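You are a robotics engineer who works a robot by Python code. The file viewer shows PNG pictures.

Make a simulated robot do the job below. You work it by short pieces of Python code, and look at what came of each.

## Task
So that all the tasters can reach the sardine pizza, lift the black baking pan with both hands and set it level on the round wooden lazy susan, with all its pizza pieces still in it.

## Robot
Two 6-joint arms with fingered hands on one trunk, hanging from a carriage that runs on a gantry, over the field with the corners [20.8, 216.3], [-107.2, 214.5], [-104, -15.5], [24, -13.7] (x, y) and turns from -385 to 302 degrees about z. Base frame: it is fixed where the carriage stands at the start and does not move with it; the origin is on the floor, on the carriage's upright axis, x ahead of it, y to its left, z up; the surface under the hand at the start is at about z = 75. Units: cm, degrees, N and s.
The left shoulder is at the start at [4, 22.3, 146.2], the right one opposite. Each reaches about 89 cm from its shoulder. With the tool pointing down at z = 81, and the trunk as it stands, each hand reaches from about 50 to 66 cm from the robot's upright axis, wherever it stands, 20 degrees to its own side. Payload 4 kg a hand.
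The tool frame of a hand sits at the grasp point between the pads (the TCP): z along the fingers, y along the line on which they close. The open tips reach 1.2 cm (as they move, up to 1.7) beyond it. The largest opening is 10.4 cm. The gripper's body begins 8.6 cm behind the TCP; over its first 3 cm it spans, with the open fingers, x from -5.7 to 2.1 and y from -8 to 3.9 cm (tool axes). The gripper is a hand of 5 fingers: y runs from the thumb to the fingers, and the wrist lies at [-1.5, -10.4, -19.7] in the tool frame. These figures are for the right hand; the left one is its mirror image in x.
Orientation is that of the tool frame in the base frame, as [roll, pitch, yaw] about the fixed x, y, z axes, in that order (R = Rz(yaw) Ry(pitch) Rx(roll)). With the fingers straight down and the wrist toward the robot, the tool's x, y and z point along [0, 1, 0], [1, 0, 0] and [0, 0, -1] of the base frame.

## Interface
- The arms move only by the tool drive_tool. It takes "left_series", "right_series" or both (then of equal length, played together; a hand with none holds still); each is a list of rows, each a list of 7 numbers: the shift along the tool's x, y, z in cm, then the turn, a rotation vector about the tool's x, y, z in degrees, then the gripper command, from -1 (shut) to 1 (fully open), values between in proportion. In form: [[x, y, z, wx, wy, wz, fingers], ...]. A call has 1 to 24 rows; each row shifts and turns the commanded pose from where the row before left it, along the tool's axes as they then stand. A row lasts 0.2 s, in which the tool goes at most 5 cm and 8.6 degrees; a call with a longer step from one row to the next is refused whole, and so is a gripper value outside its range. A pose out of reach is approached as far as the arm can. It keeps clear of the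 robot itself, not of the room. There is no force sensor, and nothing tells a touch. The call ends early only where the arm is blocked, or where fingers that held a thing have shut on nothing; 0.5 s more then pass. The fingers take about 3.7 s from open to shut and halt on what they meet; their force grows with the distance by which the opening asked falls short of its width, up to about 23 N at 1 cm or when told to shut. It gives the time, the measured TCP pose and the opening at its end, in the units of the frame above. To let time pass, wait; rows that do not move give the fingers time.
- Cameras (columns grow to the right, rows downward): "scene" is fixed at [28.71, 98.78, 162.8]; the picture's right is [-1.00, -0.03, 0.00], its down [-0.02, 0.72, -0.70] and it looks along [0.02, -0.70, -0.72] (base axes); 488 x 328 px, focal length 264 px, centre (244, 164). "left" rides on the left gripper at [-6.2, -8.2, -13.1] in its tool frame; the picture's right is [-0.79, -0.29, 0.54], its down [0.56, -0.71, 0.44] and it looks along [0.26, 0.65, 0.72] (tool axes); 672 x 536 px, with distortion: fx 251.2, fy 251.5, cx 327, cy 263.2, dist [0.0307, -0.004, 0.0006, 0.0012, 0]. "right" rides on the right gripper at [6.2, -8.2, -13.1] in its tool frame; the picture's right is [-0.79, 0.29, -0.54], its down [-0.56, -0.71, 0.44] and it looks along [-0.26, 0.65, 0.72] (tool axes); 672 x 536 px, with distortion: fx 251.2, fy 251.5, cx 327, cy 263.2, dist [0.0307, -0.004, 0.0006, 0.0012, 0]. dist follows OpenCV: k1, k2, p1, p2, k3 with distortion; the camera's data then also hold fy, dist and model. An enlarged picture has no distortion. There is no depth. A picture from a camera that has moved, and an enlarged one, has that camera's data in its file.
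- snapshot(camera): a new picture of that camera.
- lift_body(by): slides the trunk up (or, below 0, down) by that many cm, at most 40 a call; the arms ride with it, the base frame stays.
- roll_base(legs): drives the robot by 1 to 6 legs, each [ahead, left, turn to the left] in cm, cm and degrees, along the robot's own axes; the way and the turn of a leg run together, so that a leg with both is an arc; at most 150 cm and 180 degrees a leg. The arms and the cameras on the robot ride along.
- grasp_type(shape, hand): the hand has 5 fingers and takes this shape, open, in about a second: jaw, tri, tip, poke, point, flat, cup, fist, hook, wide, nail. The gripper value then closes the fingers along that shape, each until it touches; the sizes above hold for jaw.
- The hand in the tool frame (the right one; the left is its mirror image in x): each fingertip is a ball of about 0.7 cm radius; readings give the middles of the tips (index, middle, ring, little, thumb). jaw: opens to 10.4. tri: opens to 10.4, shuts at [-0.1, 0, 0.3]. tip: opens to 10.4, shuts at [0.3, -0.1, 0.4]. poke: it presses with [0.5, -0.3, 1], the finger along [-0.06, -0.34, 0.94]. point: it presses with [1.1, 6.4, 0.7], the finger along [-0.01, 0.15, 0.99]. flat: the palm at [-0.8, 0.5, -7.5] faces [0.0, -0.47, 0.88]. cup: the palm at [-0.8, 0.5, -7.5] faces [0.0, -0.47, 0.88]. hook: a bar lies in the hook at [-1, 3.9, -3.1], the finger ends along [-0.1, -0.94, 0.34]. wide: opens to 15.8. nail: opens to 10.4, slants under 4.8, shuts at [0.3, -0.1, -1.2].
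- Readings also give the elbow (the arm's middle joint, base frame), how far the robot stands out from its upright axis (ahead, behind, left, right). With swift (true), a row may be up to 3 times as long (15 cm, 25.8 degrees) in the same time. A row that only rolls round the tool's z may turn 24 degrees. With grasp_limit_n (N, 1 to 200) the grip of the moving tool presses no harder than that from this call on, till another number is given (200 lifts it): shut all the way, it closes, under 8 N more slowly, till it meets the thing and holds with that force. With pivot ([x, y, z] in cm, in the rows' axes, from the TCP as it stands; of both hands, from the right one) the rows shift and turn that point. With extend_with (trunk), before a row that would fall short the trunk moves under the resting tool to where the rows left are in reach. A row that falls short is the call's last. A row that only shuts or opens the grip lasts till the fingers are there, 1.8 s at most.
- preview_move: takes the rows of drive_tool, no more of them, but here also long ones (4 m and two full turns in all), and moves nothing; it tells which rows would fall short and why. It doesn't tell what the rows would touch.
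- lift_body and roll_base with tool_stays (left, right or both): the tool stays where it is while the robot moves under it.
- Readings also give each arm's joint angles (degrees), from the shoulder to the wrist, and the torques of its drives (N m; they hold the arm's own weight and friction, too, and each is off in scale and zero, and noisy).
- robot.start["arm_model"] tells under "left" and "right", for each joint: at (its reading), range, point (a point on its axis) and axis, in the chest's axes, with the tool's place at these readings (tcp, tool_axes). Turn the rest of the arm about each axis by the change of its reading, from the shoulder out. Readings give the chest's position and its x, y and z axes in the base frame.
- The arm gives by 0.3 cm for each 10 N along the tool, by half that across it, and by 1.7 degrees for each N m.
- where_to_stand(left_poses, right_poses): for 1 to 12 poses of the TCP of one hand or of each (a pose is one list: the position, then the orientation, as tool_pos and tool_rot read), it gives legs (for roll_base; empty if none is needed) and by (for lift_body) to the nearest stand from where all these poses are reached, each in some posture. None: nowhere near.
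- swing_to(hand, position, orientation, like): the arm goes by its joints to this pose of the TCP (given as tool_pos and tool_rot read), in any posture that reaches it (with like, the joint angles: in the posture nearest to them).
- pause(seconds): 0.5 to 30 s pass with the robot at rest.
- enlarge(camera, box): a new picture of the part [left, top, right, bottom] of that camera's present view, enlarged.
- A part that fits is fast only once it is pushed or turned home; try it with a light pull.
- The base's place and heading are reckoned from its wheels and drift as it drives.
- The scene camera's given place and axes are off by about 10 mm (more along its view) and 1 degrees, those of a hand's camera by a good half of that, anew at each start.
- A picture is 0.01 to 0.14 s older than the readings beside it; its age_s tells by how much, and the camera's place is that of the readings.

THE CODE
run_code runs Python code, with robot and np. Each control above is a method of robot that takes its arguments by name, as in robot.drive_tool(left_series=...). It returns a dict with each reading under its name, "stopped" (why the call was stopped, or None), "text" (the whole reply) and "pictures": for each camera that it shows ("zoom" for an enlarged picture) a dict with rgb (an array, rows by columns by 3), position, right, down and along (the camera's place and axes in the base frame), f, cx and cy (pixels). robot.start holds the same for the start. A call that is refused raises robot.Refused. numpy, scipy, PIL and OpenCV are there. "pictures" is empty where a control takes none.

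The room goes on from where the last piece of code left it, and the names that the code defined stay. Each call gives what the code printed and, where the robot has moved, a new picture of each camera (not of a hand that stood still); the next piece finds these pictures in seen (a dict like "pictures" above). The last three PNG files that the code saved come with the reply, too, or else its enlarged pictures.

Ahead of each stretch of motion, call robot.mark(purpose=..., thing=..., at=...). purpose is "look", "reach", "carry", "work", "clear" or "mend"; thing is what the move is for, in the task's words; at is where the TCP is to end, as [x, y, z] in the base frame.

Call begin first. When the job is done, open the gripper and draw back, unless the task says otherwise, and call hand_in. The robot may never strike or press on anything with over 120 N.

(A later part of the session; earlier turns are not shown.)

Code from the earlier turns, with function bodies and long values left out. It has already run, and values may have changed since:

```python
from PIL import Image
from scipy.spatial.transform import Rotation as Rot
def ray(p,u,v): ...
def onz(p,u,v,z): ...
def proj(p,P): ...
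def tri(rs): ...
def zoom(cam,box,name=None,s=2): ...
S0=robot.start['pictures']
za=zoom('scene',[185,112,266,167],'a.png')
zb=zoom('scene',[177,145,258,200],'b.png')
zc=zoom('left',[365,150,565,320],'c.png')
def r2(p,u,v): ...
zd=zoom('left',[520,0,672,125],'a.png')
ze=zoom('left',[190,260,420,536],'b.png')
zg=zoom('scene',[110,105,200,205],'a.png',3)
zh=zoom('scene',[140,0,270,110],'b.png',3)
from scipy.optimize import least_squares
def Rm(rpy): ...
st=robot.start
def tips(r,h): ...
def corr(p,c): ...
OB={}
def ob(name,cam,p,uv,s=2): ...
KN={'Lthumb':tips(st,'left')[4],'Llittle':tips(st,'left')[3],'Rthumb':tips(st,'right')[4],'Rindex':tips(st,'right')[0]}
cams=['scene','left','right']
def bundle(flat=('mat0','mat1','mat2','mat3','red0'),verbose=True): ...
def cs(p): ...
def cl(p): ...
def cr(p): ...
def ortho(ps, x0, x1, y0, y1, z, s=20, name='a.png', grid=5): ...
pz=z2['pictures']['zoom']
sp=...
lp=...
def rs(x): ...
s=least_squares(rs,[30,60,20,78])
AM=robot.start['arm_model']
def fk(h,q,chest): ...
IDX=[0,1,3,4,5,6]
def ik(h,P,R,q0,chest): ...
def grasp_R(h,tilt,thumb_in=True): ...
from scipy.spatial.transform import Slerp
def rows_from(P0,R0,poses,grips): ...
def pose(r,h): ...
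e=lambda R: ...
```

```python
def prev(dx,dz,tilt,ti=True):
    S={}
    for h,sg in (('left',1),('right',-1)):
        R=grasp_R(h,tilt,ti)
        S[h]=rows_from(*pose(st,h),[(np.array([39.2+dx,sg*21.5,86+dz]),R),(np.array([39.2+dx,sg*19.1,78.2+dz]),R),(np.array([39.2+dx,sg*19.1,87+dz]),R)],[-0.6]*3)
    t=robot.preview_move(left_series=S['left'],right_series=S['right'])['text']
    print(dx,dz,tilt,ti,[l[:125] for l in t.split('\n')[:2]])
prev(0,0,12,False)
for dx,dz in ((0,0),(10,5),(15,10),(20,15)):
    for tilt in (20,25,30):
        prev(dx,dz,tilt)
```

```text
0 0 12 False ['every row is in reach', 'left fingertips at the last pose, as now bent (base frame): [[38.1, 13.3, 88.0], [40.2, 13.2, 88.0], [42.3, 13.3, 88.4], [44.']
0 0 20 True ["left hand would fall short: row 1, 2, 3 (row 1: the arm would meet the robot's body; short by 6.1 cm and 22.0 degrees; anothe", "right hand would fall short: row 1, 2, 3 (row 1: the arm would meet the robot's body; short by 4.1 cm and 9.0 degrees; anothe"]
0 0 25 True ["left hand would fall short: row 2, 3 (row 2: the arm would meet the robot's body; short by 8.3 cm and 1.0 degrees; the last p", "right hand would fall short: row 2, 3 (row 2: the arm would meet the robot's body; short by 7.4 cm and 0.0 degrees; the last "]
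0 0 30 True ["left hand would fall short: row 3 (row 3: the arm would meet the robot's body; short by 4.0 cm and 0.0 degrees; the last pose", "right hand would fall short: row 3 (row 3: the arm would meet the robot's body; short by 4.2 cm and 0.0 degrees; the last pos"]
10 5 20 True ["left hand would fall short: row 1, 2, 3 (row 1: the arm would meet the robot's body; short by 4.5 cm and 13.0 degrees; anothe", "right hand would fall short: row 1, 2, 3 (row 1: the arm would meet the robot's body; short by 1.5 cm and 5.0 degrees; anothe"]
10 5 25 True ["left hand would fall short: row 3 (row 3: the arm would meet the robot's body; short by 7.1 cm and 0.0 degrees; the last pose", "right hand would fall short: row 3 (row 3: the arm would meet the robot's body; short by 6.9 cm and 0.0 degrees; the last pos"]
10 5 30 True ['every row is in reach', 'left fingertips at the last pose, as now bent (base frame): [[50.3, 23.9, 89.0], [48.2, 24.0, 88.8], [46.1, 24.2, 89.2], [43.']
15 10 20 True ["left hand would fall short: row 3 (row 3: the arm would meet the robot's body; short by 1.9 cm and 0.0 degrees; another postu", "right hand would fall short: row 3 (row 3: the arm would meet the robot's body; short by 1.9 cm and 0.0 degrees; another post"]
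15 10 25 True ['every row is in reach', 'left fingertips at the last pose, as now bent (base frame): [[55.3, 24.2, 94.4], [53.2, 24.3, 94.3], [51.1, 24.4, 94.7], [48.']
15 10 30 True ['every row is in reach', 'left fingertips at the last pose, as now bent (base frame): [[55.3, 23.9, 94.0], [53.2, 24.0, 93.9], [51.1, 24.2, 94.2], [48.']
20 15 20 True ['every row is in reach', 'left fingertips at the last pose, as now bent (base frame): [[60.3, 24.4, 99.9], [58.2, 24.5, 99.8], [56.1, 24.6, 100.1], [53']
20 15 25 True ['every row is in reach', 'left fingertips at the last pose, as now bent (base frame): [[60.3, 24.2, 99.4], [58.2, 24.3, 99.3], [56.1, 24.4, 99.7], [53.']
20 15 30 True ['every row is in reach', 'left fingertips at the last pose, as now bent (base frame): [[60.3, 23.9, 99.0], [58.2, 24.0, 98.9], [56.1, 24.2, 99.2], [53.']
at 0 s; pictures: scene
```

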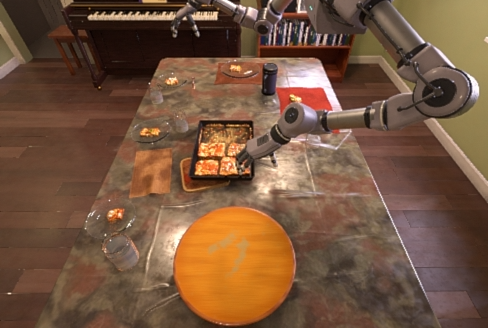

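```python
def gval(w): return 2*w/10.4-1
def ease(n): 
    t=np.arange(1,n+1)/n; return t*t*(3-2*t)
def path(r,h,P1,R1,n,g):
    P0,R0=pose(r,h); sl=Slerp([0,1],Rot.from_matrix([R0,R1]))
    gs=g if np.ndim(g) else [g]*n
    return rows_from(P0,R0,[(P0+(np.array(P1)-P0)*a,sl(a).as_matrix()) for a in ease(n)],gs)
def show(r):
    for k in ('stopped','time','left_tool_pos','left_tool_rot','left_width','right_tool_pos','right_tool_rot','right_width','left_fingertips','right_fingertips','left_joint angles','right_joint angles','left_joint torques','right_joint torques','robot x, y, heading','chest position'):
        print(k,r.get(k))
RG={h:grasp_R(h,20) for h in ('left','right')}
robot.mark(purpose='reach',thing='black baking pan',at=[39.3,26.6,84.5])
r=robot.roll_base(legs=[[-20,6.1,0]]); show(r)
L=path(r,'left',[39.3,26.6,99.5],RG['left'],18,gval(2.4)); R_=path(r,'right',[39.3,-14.4,99.5],RG['right'],18,gval(2.4))
pv=robot.preview_move(left_series=L,right_series=R_)['text']; print(pv)
if pv.startswith('every row') and not r['stopped']:
    r=robot.drive_tool(left_series=L,right_series=R_); show(r); r_hi=r
```

```text
stopped None
time 1.9
left_tool_pos [4.44, 43.84, 100.14]
left_tool_rot [180.0, 0.0, 89.7]
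left_width 10.36
right_tool_pos [38.41, -36.44, 111.66]
right_tool_rot [179.9, 0.0, 89.7]
right_width 10.36
left_fingertips [[-1.07, 5.82, 0.28], [1.08, 5.83, 0.43], [3.12, 5.84, 0.05], [5.5, 5.42, -1.76], [0.03, -5.94, 0.15]]
right_fingertips [[1.06, 5.83, 0.3], [-1.01, 5.9, 0.35], [-3.11, 5.83, 0.05], [-5.54, 5.57, -1.74], [-0.05, -5.9, 0.19]]
left_joint angles [-61.6, 57.2, 0.0, 129.3, -12.6, -35.3, 67.3]
right_joint angles [25.4, 25.3, 0.0, 92.7, 25.1, -80.8, 1.1]
left_joint torques [-1.83, 6.32, 0.19, 4.39, -1.02, 0.29, 0.02]
right_joint torques [11.47, 10.2, -0.25, 9.71, -1.0, 0.51, 0.0]
robot x, y, heading [-20.72, 6.31, -0.1]
chest position [-20.4, 6.13, 146.15]
every row is in reach
left fingertips at the last pose, as now bent (base frame): [[40.3, 31.8, 97.2], [38.2, 31.9, 97.1], [36.1, 32.0, 97.5], [33.7, 32.3, 99.3], [39.2, 20.9, 101.3]]
right fingertips at the last pose, as now bent (base frame): [[40.5, -19.9, 97.3], [38.4, -19.9, 97.2], [36.3, -20.1, 97.5], [33.9, -20.3, 99.4], [39.4, -8.9, 101.4]]
stopped None
time 6.0
left_tool_pos [39.04, 26.41, 99.45]
left_tool_rot [-160.0, -0.2, -180.0]
left_width 2.43
right_tool_pos [39.34, -14.59, 99.6]
right_tool_rot [-160.1, 0.1, 0.1]
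right_width 2.47
left_fingertips [[-0.68, 1.93, 0.43], [0.93, 1.88, 0.37], [2.82, 2.0, -0.01], [4.79, 2.06, -1.16], [-0.01, -2.0, 0.29]]
right_fingertips [[0.72, 1.92, 0.34], [-1.02, 1.91, 0.44], [-2.85, 1.97, 0.04], [-4.71, 2.0, -1.18], [-0.02, -1.97, 0.3]]
left_joint angles [37.1, -11.5, 0.0, 55.6, -26.1, -95.2, 95.6]
right_joint angles [37.9, -11.3, 0.0, 54.3, -26.0, -94.4, 95.1]
left_joint torques [18.75, -2.63, 0.01, 5.65, -1.2, -0.05, -0.07]
right_joint torques [14.02, -3.97, -0.24, 9.78, -1.39, -0.09, -0.03]
robot x, y, heading [-20.77, 6.33, -0.1]
chest position [-20.44, 6.14, 146.15]
at 6 s; pictures: scene, right, left
```

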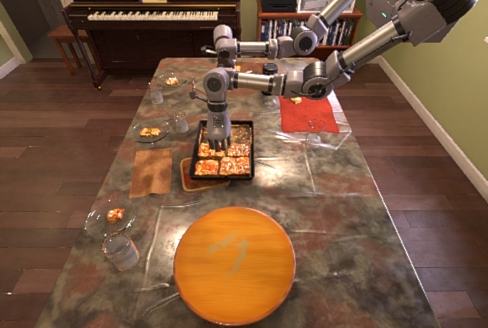

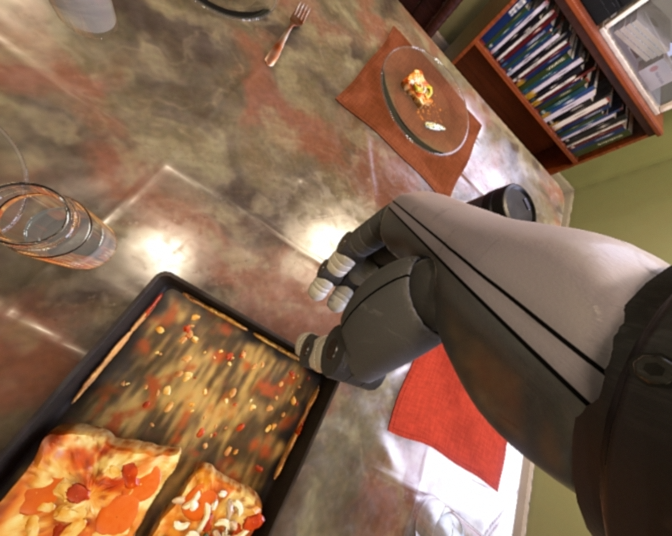

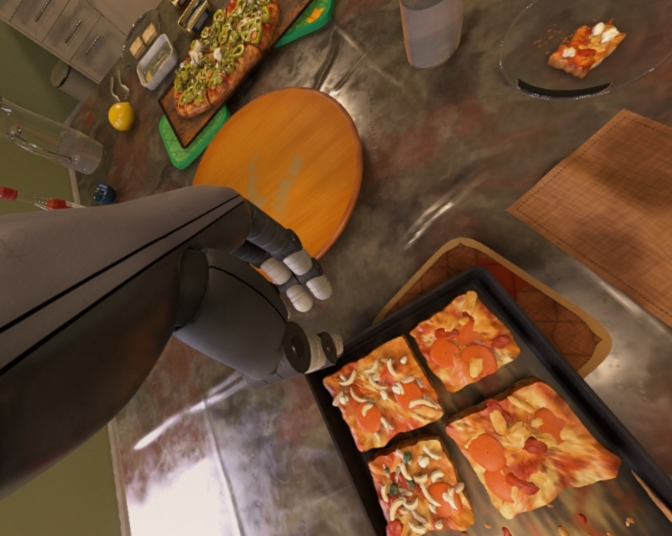

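```python
S1=dict(seen)
y1=zoom('left',[290,230,560,460]); y2=zoom('right',[110,255,350,480]); y3=zoom('left',[180,70,380,300]); y4=zoom('left',[0,40,220,220],'c.png'); y5=zoom('right',[0,380,300,536]); y6=zoom('left',[440,90,672,400])
ortho([cl(S1['left']),cl(y1)],15,70,-25,35,79.8,name='a.png')
ortho([cr(S1['right']),cr(y5),cr(y2)],15,70,-25,35,79.8,name='b.png')
print('pitcher',onz(cl(S1['left']),90,155,75.3),'blue',onz(cl(S1['left']),107,196,75.3),'bottle?',onz(cl(S1['left']),90,209,75.3),'lemon',onz(cl(S1['left']),123,118,77))
```

```text
pitcher [-21.39733681 123.96692753  75.3       ] blue [-17.44801079 100.70303655  75.3       ] bottle? [-26.38658377 102.63291681  75.3       ] lemon [ -0.19563396 118.69364735  77.        ]
at 6 s; pictures: c.png, a.png, b.png
```

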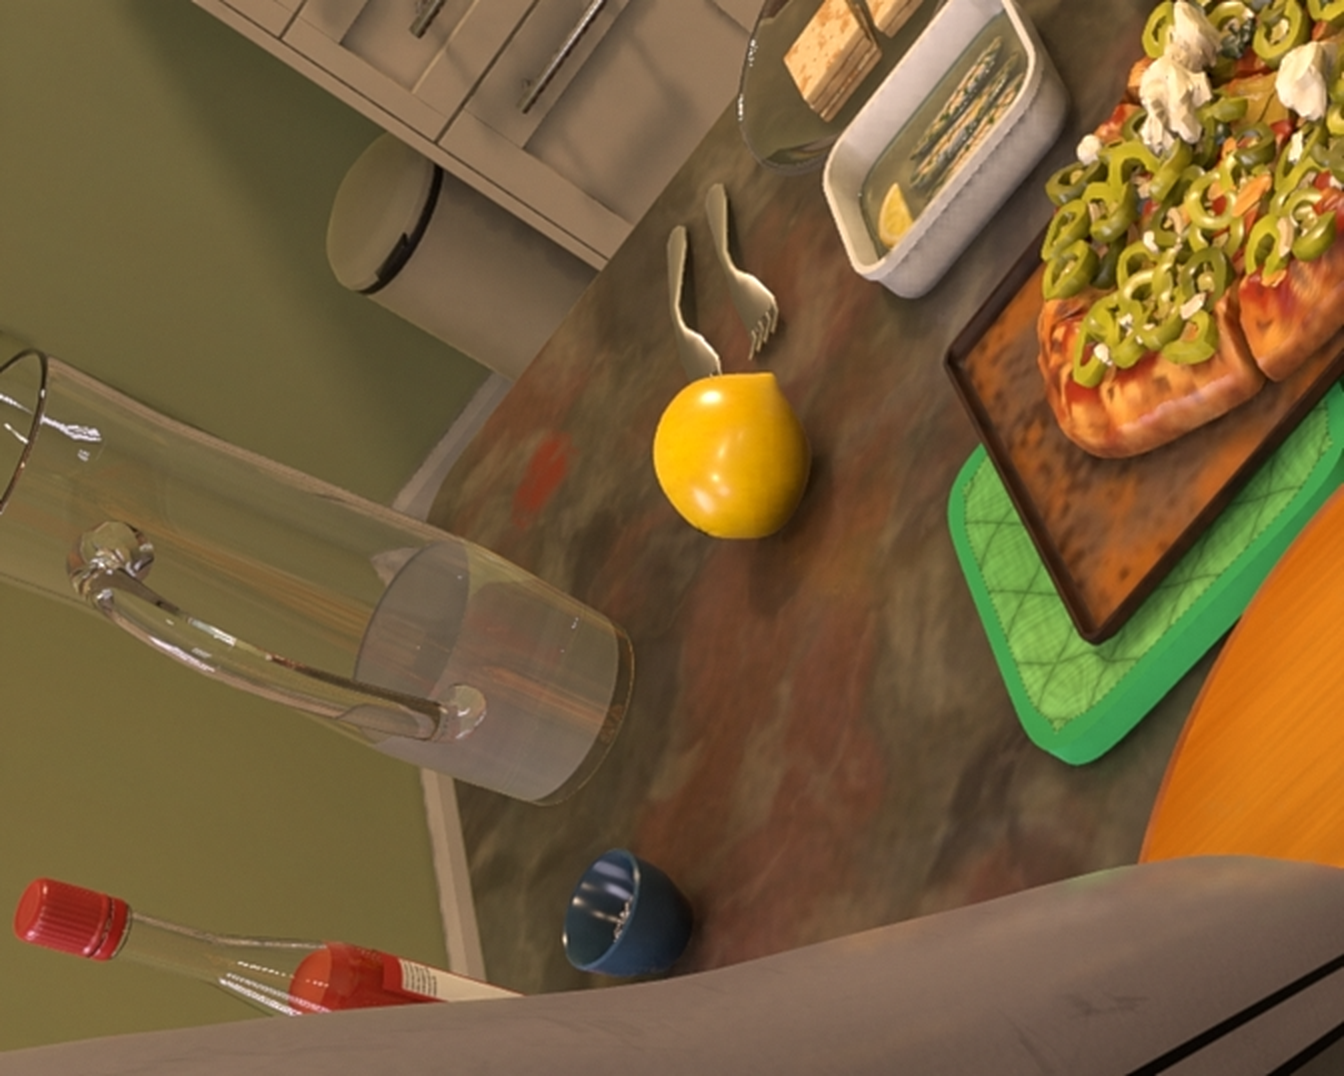

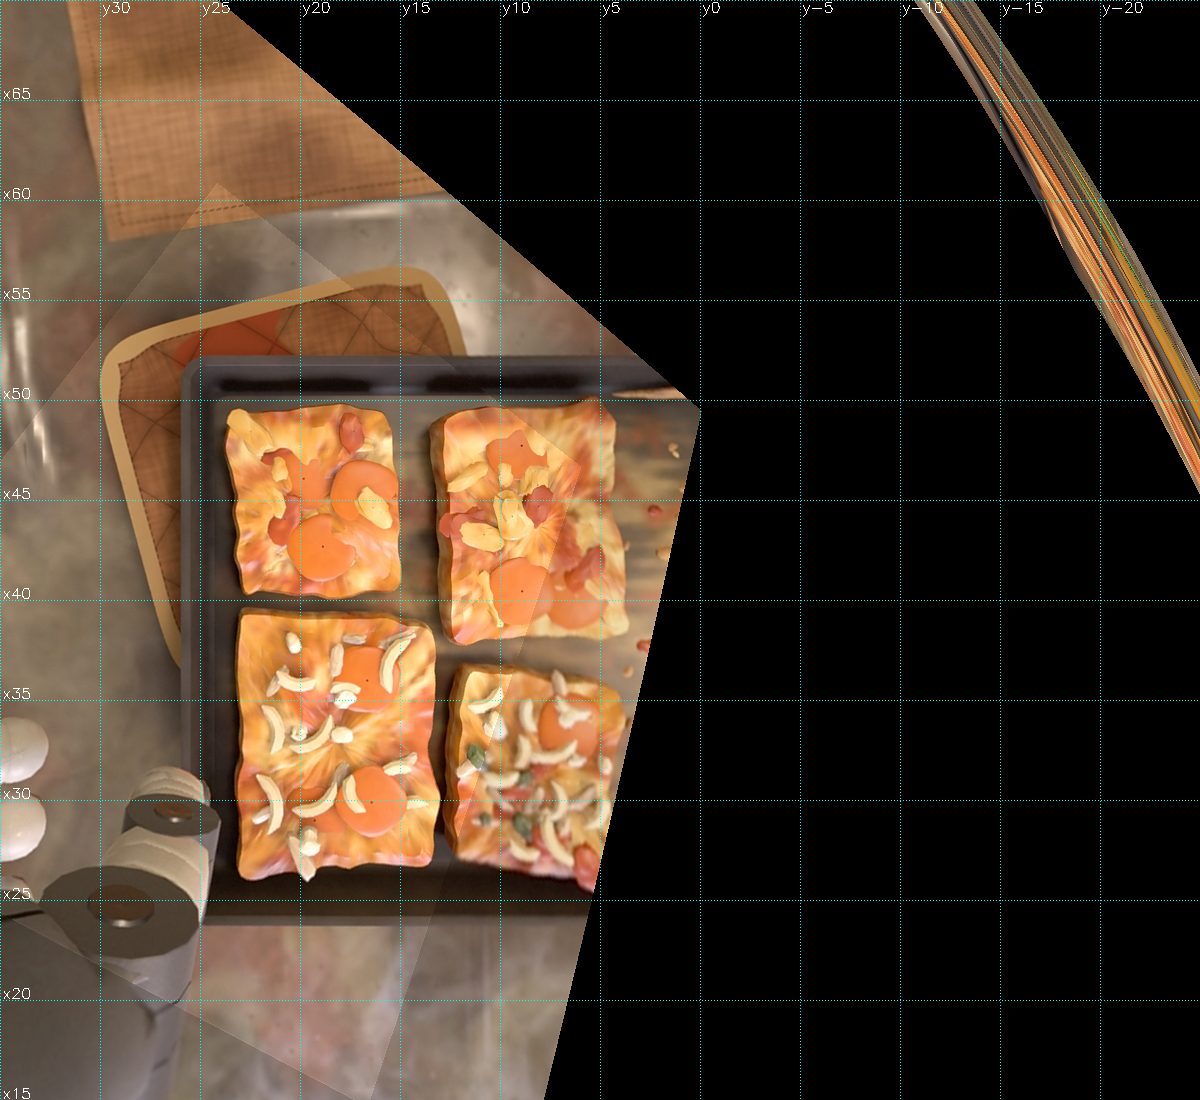

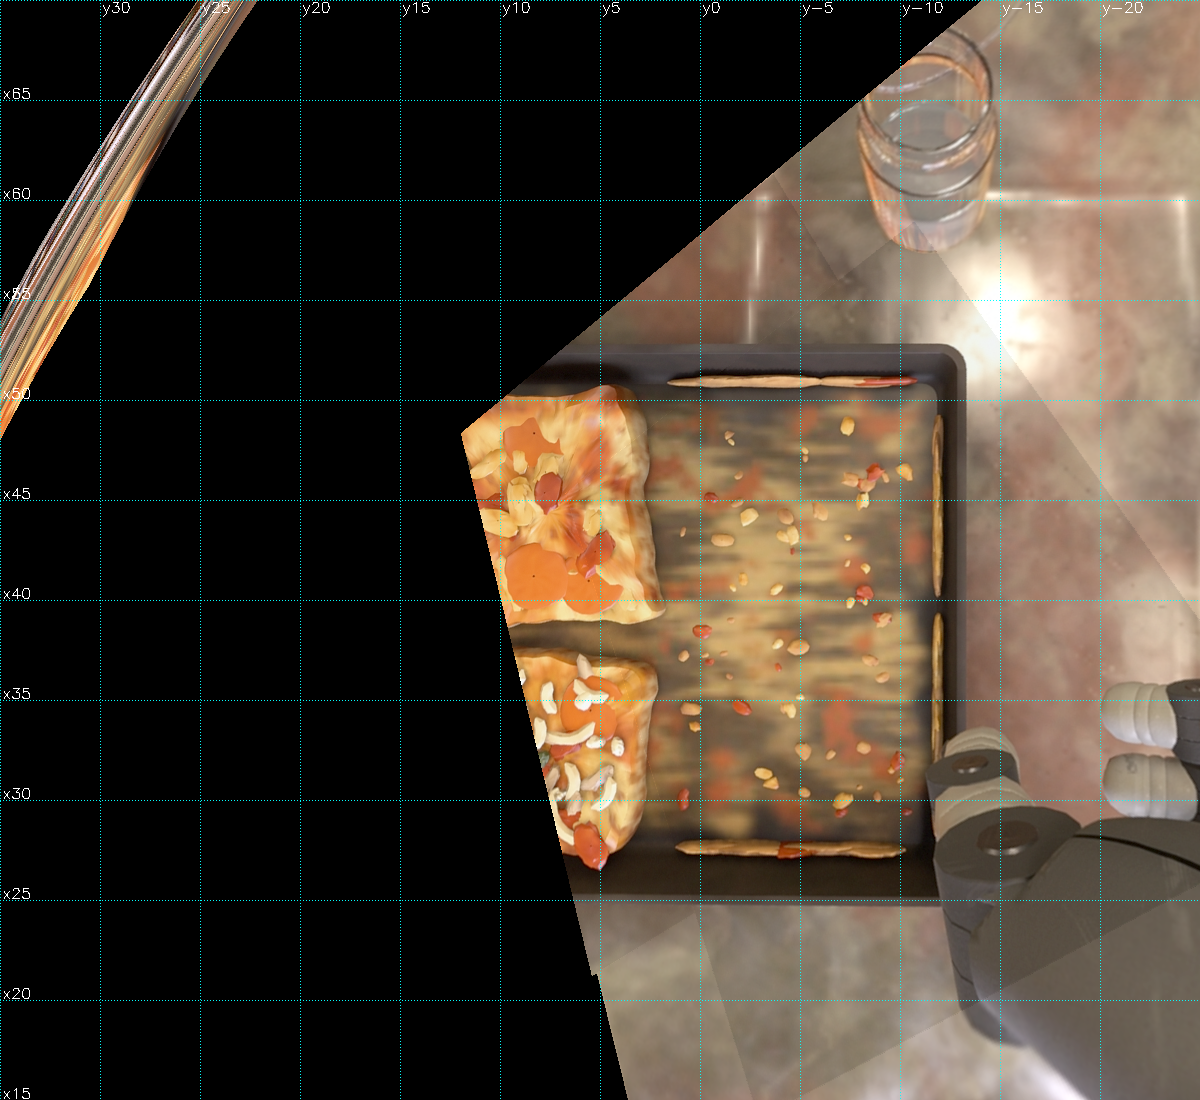

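```python
ys1=zoom('scene',[180,110,275,185])
robot.mark(purpose='reach',thing='black baking pan',at=[39.1,26.4,84.5])
r=robot.lift_body(by=-15); show(r); r_pre=r
w1=zoom('left',[250,190,470,400],'a.png'); w2=zoom('right',[170,190,390,400],'b.png'); ws=zoom('scene',[175,135,256,200],'c.png',3)
```

```text
stopped None
time 8.3
left_tool_pos [39.07, 26.55, 84.49]
left_tool_rot [-160.0, -0.2, -180.0]
left_width 2.43
right_tool_pos [39.43, -14.7, 84.66]
right_tool_rot [-160.1, 0.0, 0.2]
right_width 2.47
left_fingertips [[-0.68, 1.93, 0.43], [0.93, 1.88, 0.37], [2.82, 2.0, -0.01], [4.79, 2.06, -1.16], [-0.01, -2.0, 0.29]]
right_fingertips [[0.72, 1.92, 0.34], [-1.02, 1.91, 0.44], [-2.85, 1.97, 0.04], [-4.71, 2.0, -1.18], [-0.02, -1.97, 0.3]]
left_joint angles [37.1, -11.5, 0.0, 55.5, -26.1, -95.1, 95.5]
right_joint angles [37.9, -11.3, 0.0, 54.2, -26.0, -94.3, 95.0]
left_joint torques [19.36, -2.53, 0.2, 5.06, -1.16, 0.06, -0.02]
right_joint torques [14.15, -3.38, -0.31, 9.42, -1.38, -0.07, 0.01]
robot x, y, heading [-20.77, 6.33, -0.1]
chest position [-20.54, 6.23, 131.34]
at 8 s; pictures: scene, right, left, a.png, b.png, c.png
```

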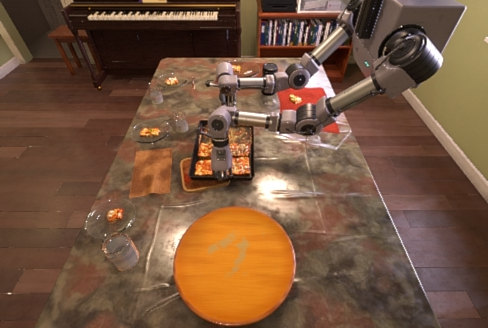

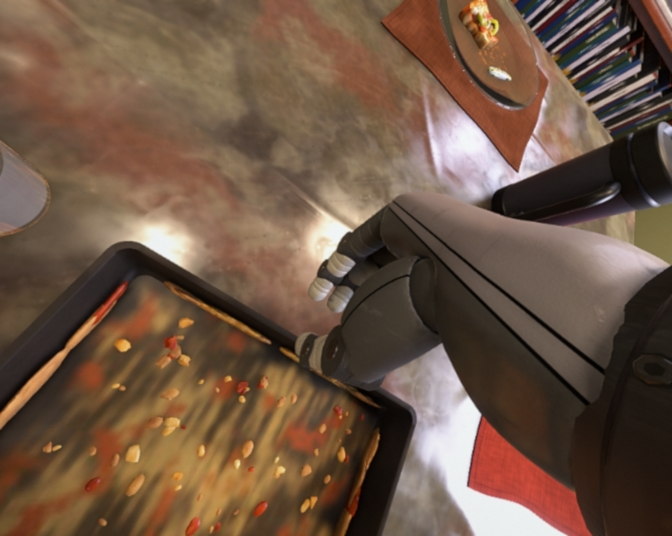

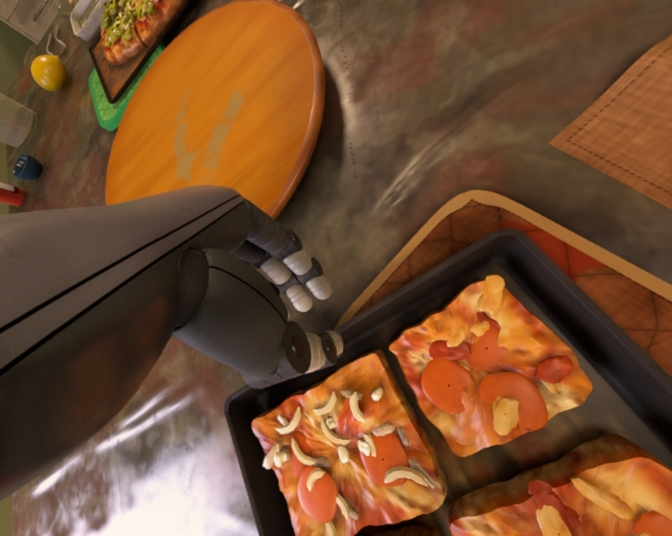

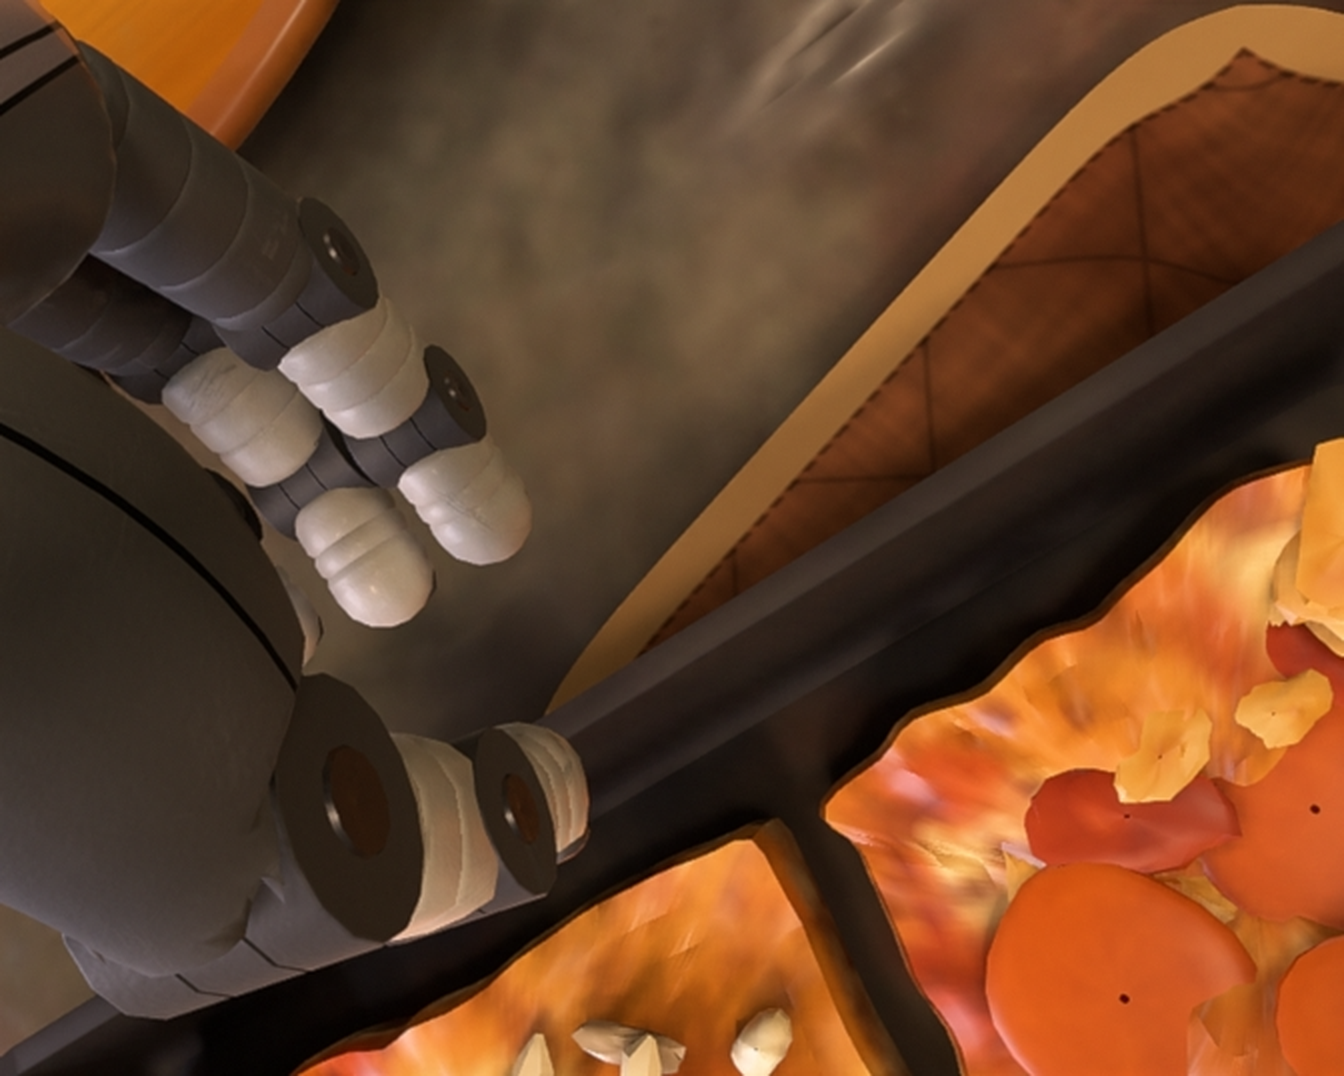

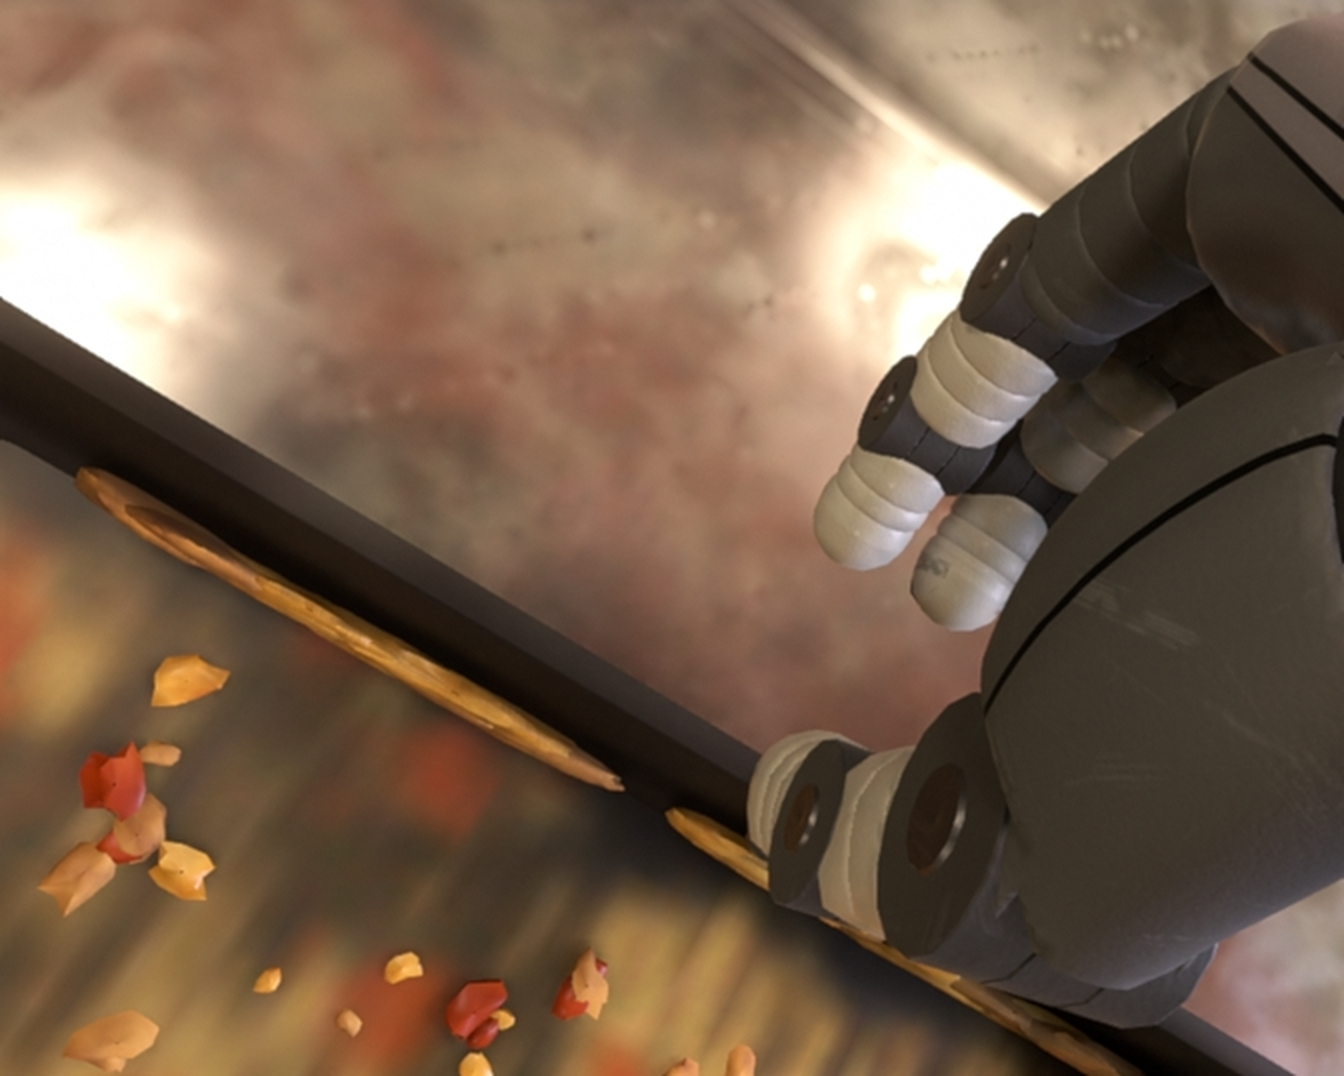

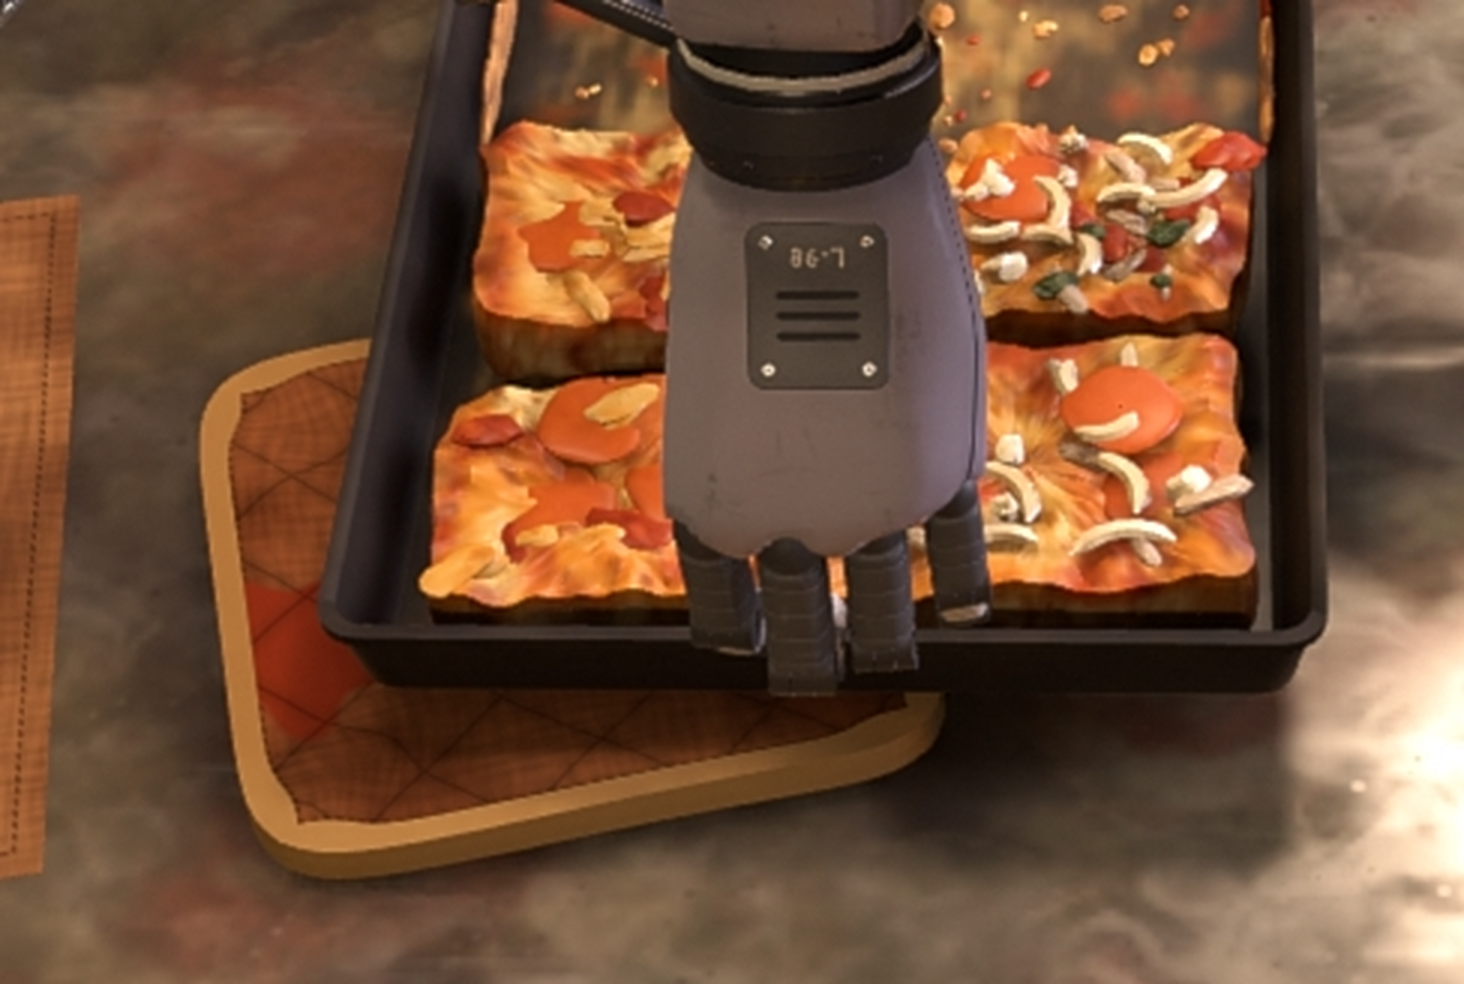

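```python
S2=dict(seen)
def sv(p,name,s=2,gam=0.75):
    im=Image.fromarray((255*(p['rgb']/255.)**gam).astype(np.uint8)); im.resize((im.width*s,im.height*s),Image.LANCZOS).save(name)
w3=zoom('left',[90,0,340,230]); w4=zoom('left',[420,130,672,400]); w5=zoom('right',[40,220,260,500]); w6=zoom('left',[210,330,470,536]); w7=zoom('right',[230,360,450,536])
sv(y1,'a.png'); sv(y2,'b.png'); sv(w3,'c.png')
```

```text
at 8 s; pictures: a.png, b.png, c.png
```

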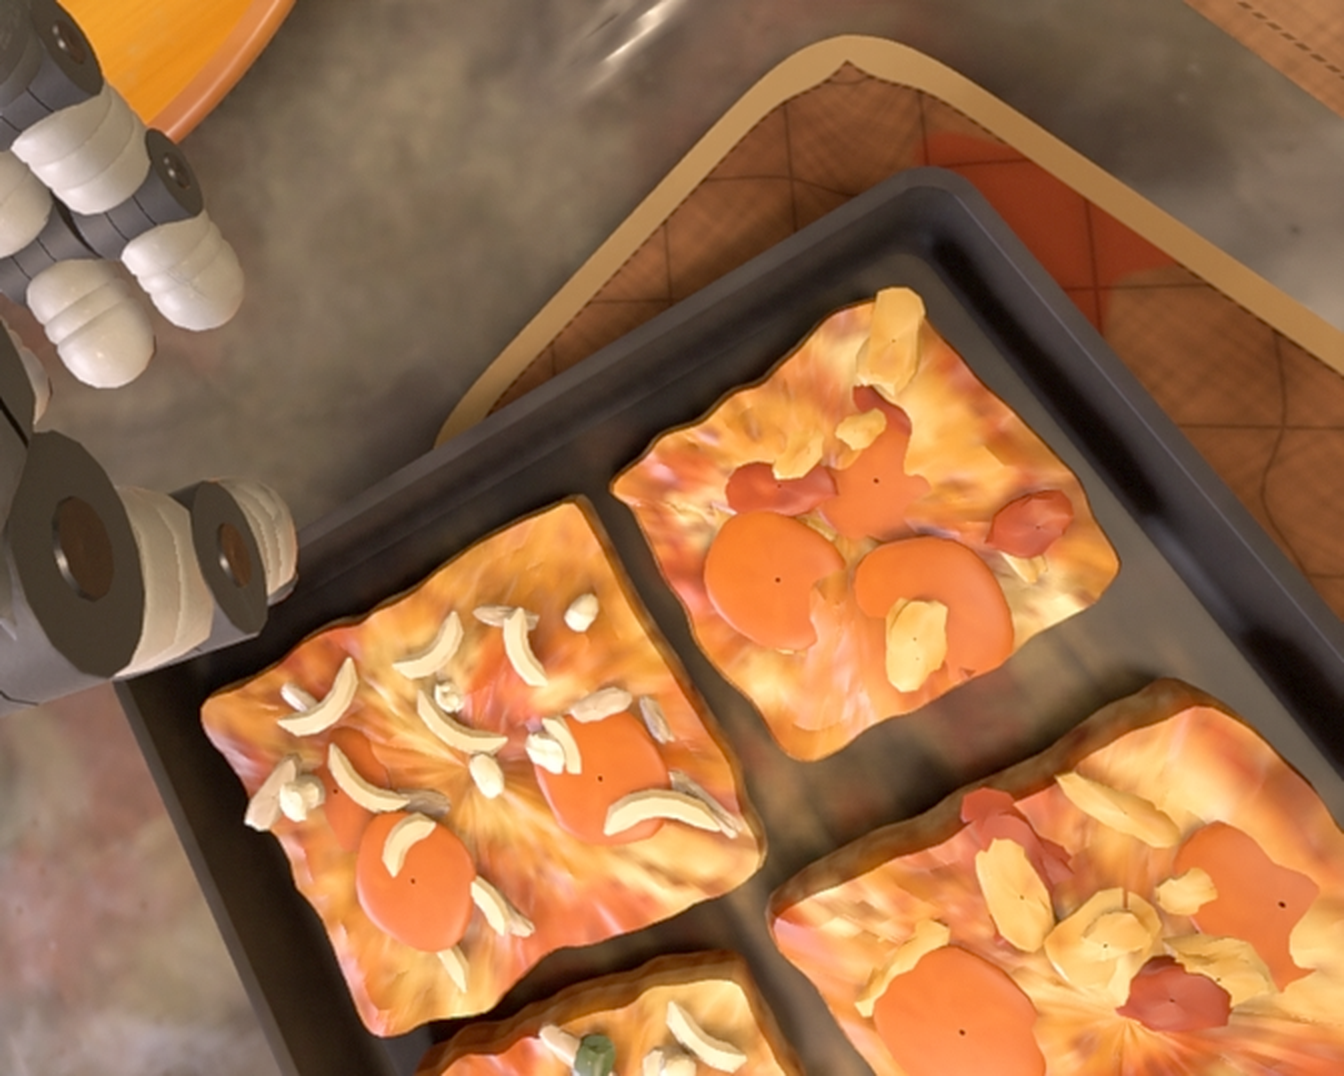

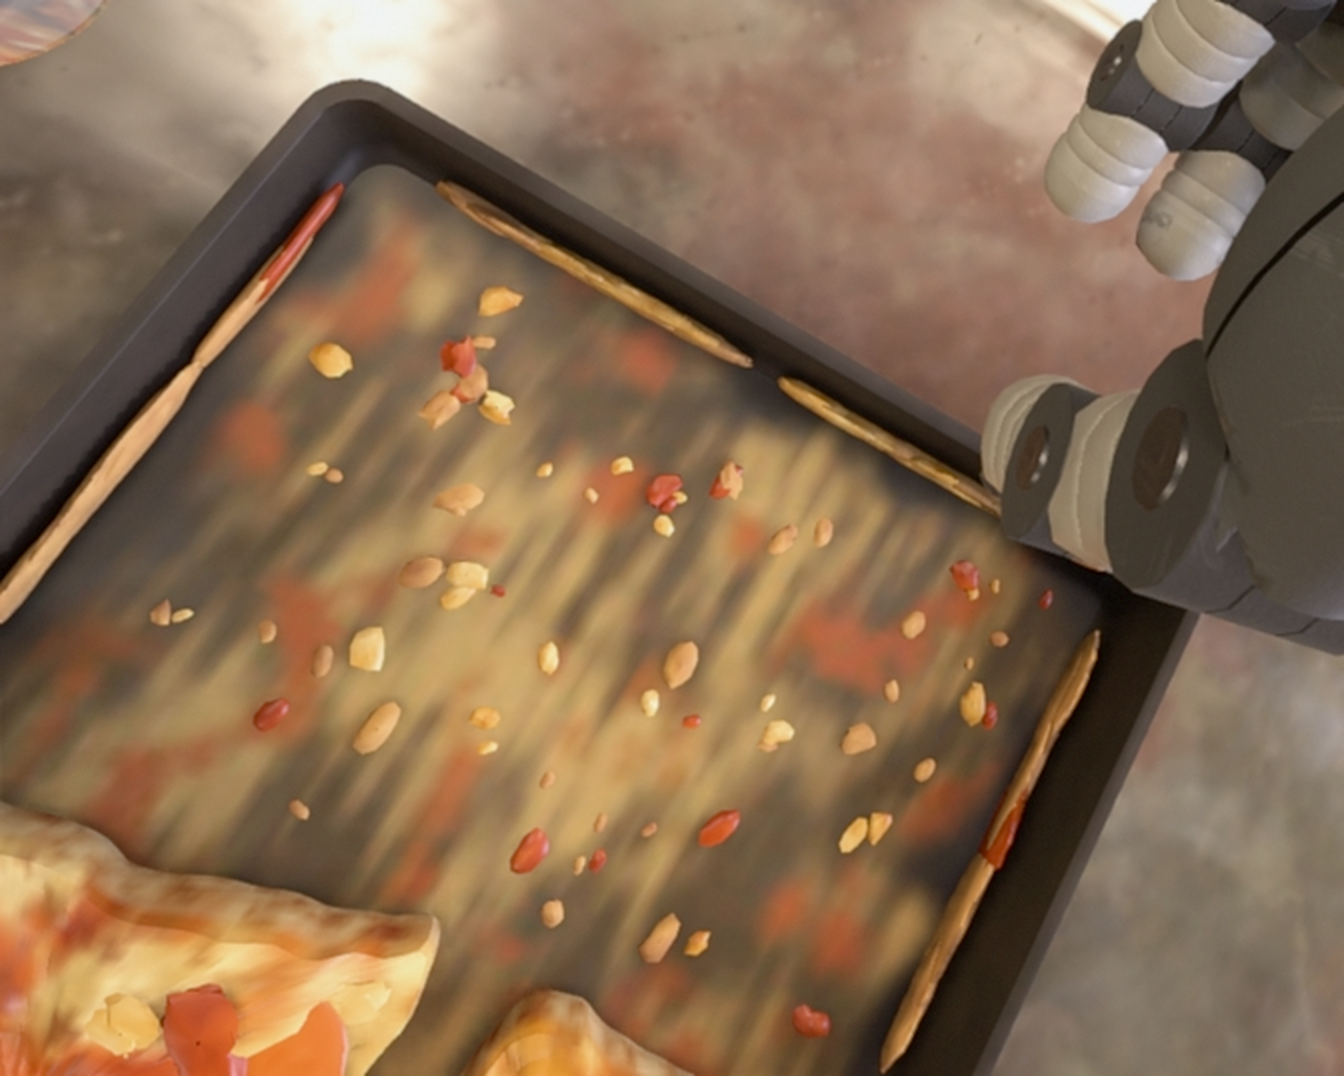

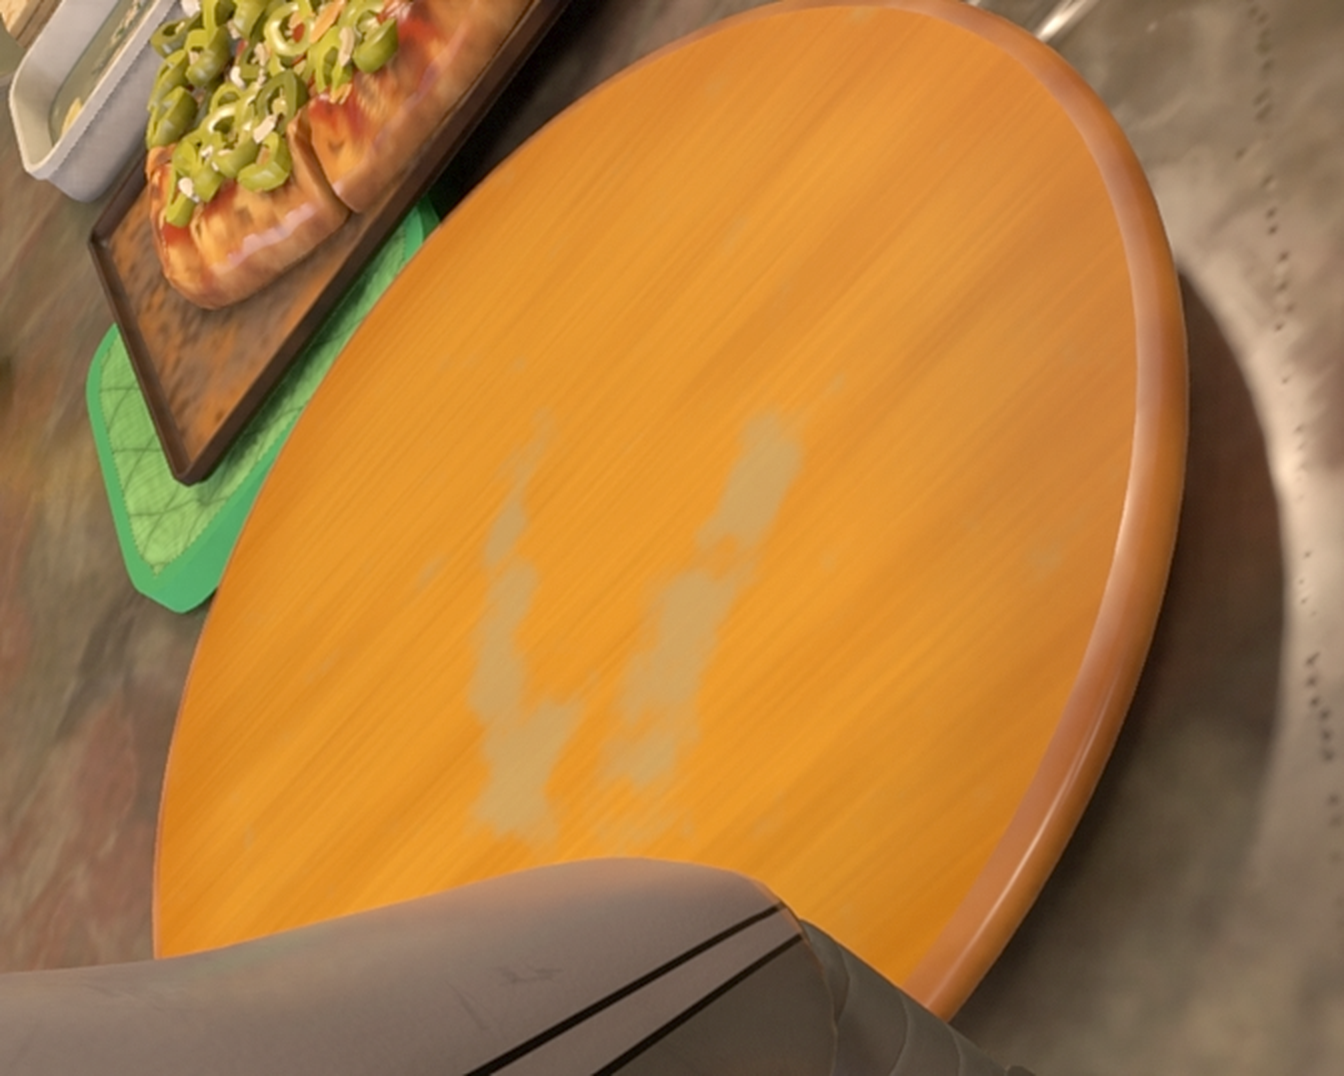

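```python
for k,uv in {'tomato dot':(778,580),'tomato dot2':(600,778),'cheese':(581,612),'almond':(916,640),'trivet inner corner':(847,60),'dot3':(876,481),'dot4':(413,881),'dot5':(962,1032),'cross':(793,178),'cross2':(668,299)}.items(): ob(k,'left',y1,uv)
for k,uv in {'tomato dot':(1124,998),'cheese':(760,1042),'trivet inner corner':(1243,47),'dot3':(1314,809),'cross':(1143,259),'cross2':(932,478)}.items(): ob(k,'left',w1,uv)
ob('dot3','left',zc,(536,231)); ob('dot4','left',zc,(1194,523)); ob('dot5','left',zc,(1133,21)); ob('dot4','scene',ws,(1121,406),3); ob('dot5','scene',zb,(505,61)); ob('cross','scene',zb,(225,491))
for k,uv in {'crumb0':(331,359),'crumb1':(499,301),'crumb2':(497,407),'crumb3':(367,648),'crumb4':(271,714),'crumb5':(377,728),'crumb6':(548,657),'crumb7':(545,470),'crumb8':(343,184),'c9':(623,465),'c10':(752,364),'c11':(779,381),'c12':(719,828),'c13':(858,738),'c14':(913,624),'c15':(483,342),'c16':(591,495)}.items(): ob(k,'right',y2,uv)
for k,uv in {'crumb1':(187,680),'crumb2':(183,870),'crumb7':(267,981),'c9':(404,967),'c10':(623,787),'c11':(667,813),'c15':(160,754),'c16':(348,1022)}.items(): ob(k,'right',w2,uv)
for k,uv in {'c9':(437,232),'c12':(610,336),'c13':(668,284),'c14':(665,235)}.items(): ob(k,'scene',za,uv)
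ob('c15','left',zd,(1068,520)); ob('c16','left',zd,(1249,690))
ob('mat2','left',S1['left'],(507,209),1); ob('mat2','left',S2['left'],(549,143),1); ob('mat3','left',S1['left'],(624,108),1)
ob('red0','right',S1['right'],(335,99),1); ob('red0','right',S2['right'],(381,22),1)
TL,TR=tips(r_pre,'left'),tips(r_pre,'right')
print('left tips proj',(proj(cl(w1),TL)*2).round(0)); print('right tips proj',(proj(cr(w2),TR)*2).round(0))
print('left tips proj raw',(proj(w1,TL)*2).round(0)); print('right tips proj raw',(proj(w2,TR)*2).round(0))
def bundle2(flat=('mat0','mat1','mat2','mat3','red0')):
    names=[k for k in OB if k not in KN and len(OB[k])>1]
    key=lambda p:tuple(np.round(p['position'],0))
    views=sorted({key(p) for k in OB for c,p,uv in OB[k] if c!='scene'})
    P0=[tri([ray(p,*uv) for c,p,uv in OB[k]])[0] for k in names]; nv=len(views)
    def res(x):
        C={c:x[6*i:6*i+6] for i,c in enumerate(cams)}
        V=dict(zip(views,x[19:19+6*nv].reshape(-1,6)))
        P=dict(zip(names,x[19+6*nv:].reshape(-1,3))); P.update(KN)
        r=[C['scene']/[0.8,0.8,1.3,0.7,0.7,0.7],C['left']/0.4,C['right']/0.4,x[19:19+6*nv]/0.1]
        for k in P:
            for c,p,uv in OB[k]:
                e=(proj(corr(p,C[c]+V.get(key(p),0)),P[k])[0]-uv)/p['f']
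                r.append(e/((0.002 if c=='scene' else 0.008) if k in KN else (0.0008 if c=='scene' else (0.004 if 'dist' in p else 0.0015))))
        r.append([(P[k][2]-x[18])/0.15 for k in flat])
        return np.concatenate(r)
    s=least_squares(res,np.r_[np.zeros(18),75,np.zeros(6*nv),np.ravel(P0)],loss='soft_l1',f_scale=2,max_nfev=12)
    C={c:s.x[6*i:6*i+6] for i,c in enumerate(cams)}
    P=dict(zip(names,s.x[19+6*nv:].reshape(-1,3)))
    print('cost',s.cost,len(s.fun),'table',s.x[18])
    for c in C: print(c,C[c].round(2))
    for v,e in zip(views,s.x[19:19+6*nv].reshape(-1,6)): print(np.array(v),e.round(2))
    for k in P: print(k,P[k].round(2))
    return C,P
C,PT=bundle2()
print('left tips proj',(proj(cl(w1),TL)*2).round(0)); print('right tips proj',(proj(cr(w2),TR)*2).round(0)); print(w1['f'],w2['f'])
```

```text
left tips proj [[502. 503.]
 [411. 565.]
 [293. 619.]
 [135. 662.]
 [547. 778.]]
right tips proj [[ 889.  500.]
 [ 983.  569.]
 [1099.  623.]
 [1255.  662.]
 [ 842.  781.]]
left tips proj raw [[506. 509.]
 [414. 571.]
 [293. 625.]
 [133. 669.]
 [552. 792.]]
right tips proj raw [[ 914.  489.]
 [1008.  559.]
 [1125.  614.]
 [1284.  654.]
 [ 870.  774.]]
cost 382.32488731939577 283 table 74.87776428266405
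scene [ 0.27  0.01 -0.03 -0.06  0.47 -0.1 ]
left [ 0.14 -0.31  0.04  0.03  0.18 -0.14]
right [-0.13 -0.22 -0.05  0.16  0.1   0.15]
[ 16.  31. 113.] [-0.11 -0.06  0.18 -0.11 -0.04 -0.05]
[ 45.  23. 100.] [ 0.06 -0.06 -0.1   0.05  0.06  0.01]
[ 45.  23. 115.] [ 0.16 -0.11 -0.05  0.09  0.12 -0.06]
[ 46. -11. 100.] [-0.07 -0.11 -0.15  0.06 -0.03  0.01]
[ 46. -11. 115.] [-0.22  0.12 -0.1  -0.09 -0.14  0.07]
[ 51. -36. 125.] [ 0.18 -0.19  0.23  0.16  0.27  0.03]
tomato dot [43.21 19.19 79.35]
tomato dot2 [36.71 16.99 79.65]
cheese [38.4  20.69 79.54]
almond [45.38 16.56 79.33]
trivet inner corner [52.98 30.07 76.19]
trivet inner corner2 [37.61 25.57 76.19]
pizza corner [40.93 22.62 77.41]
crumb0 [49.75 -6.82 76.5 ]
crumb1 [47.06 -9.78 76.73]
crumb2 [45.49 -7.49 76.74]
crumb3 [44.78 -1.41 76.54]
crumb4 [45.77  0.65 76.48]
crumb5 [43.45  0.02 76.61]
crumb6 [40.79 -2.9  76.6 ]
crumb7 [43.52 -6.67 76.74]
crumb8 [ 52.15 -10.64  77.17]
mat0 [82.29  6.27 74.65]
mat1 [67.07  2.   73.36]
mat2 [60.49 30.83 74.58]
mat3 [77.18 33.88 74.31]
jal [78.24 -7.25 76.89]
red0 [ 50.17 -56.34  76.24]
fork [ 63.07 -51.27  75.71]
fork2 [ 64.58 -68.62  76.68]
dot3 [46.56 20.17 79.34]
dot4 [30.77 16.86 80.23]
dot5 [41.19  9.36 79.79]
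cross [49.75 28.02 75.99]
cross2 [44.68 27.02 73.99]
c9 [41.97 -7.75 77.47]
c10 [ 40.37 -11.5   77.4 ]
c11 [ 39.39 -11.49  77.06]
c12 [34.68 -1.13 77.31]
c13 [32.46 -4.43 77.47]
c14 [32.67 -7.59 77.6 ]
c15 [46.72 -8.71 76.66]
c16 [42.11 -6.65 76.63]
left tips proj [[492. 532.]
 [399. 595.]
 [278. 648.]
 [117. 692.]
 [535. 820.]]
right tips proj [[ 922.  509.]
 [1015.  578.]
 [1132.  632.]
 [1291.  672.]
 [ 880.  795.]]
648.8 648.6
at 8 s; pictures: none, as the robot has not moved
```

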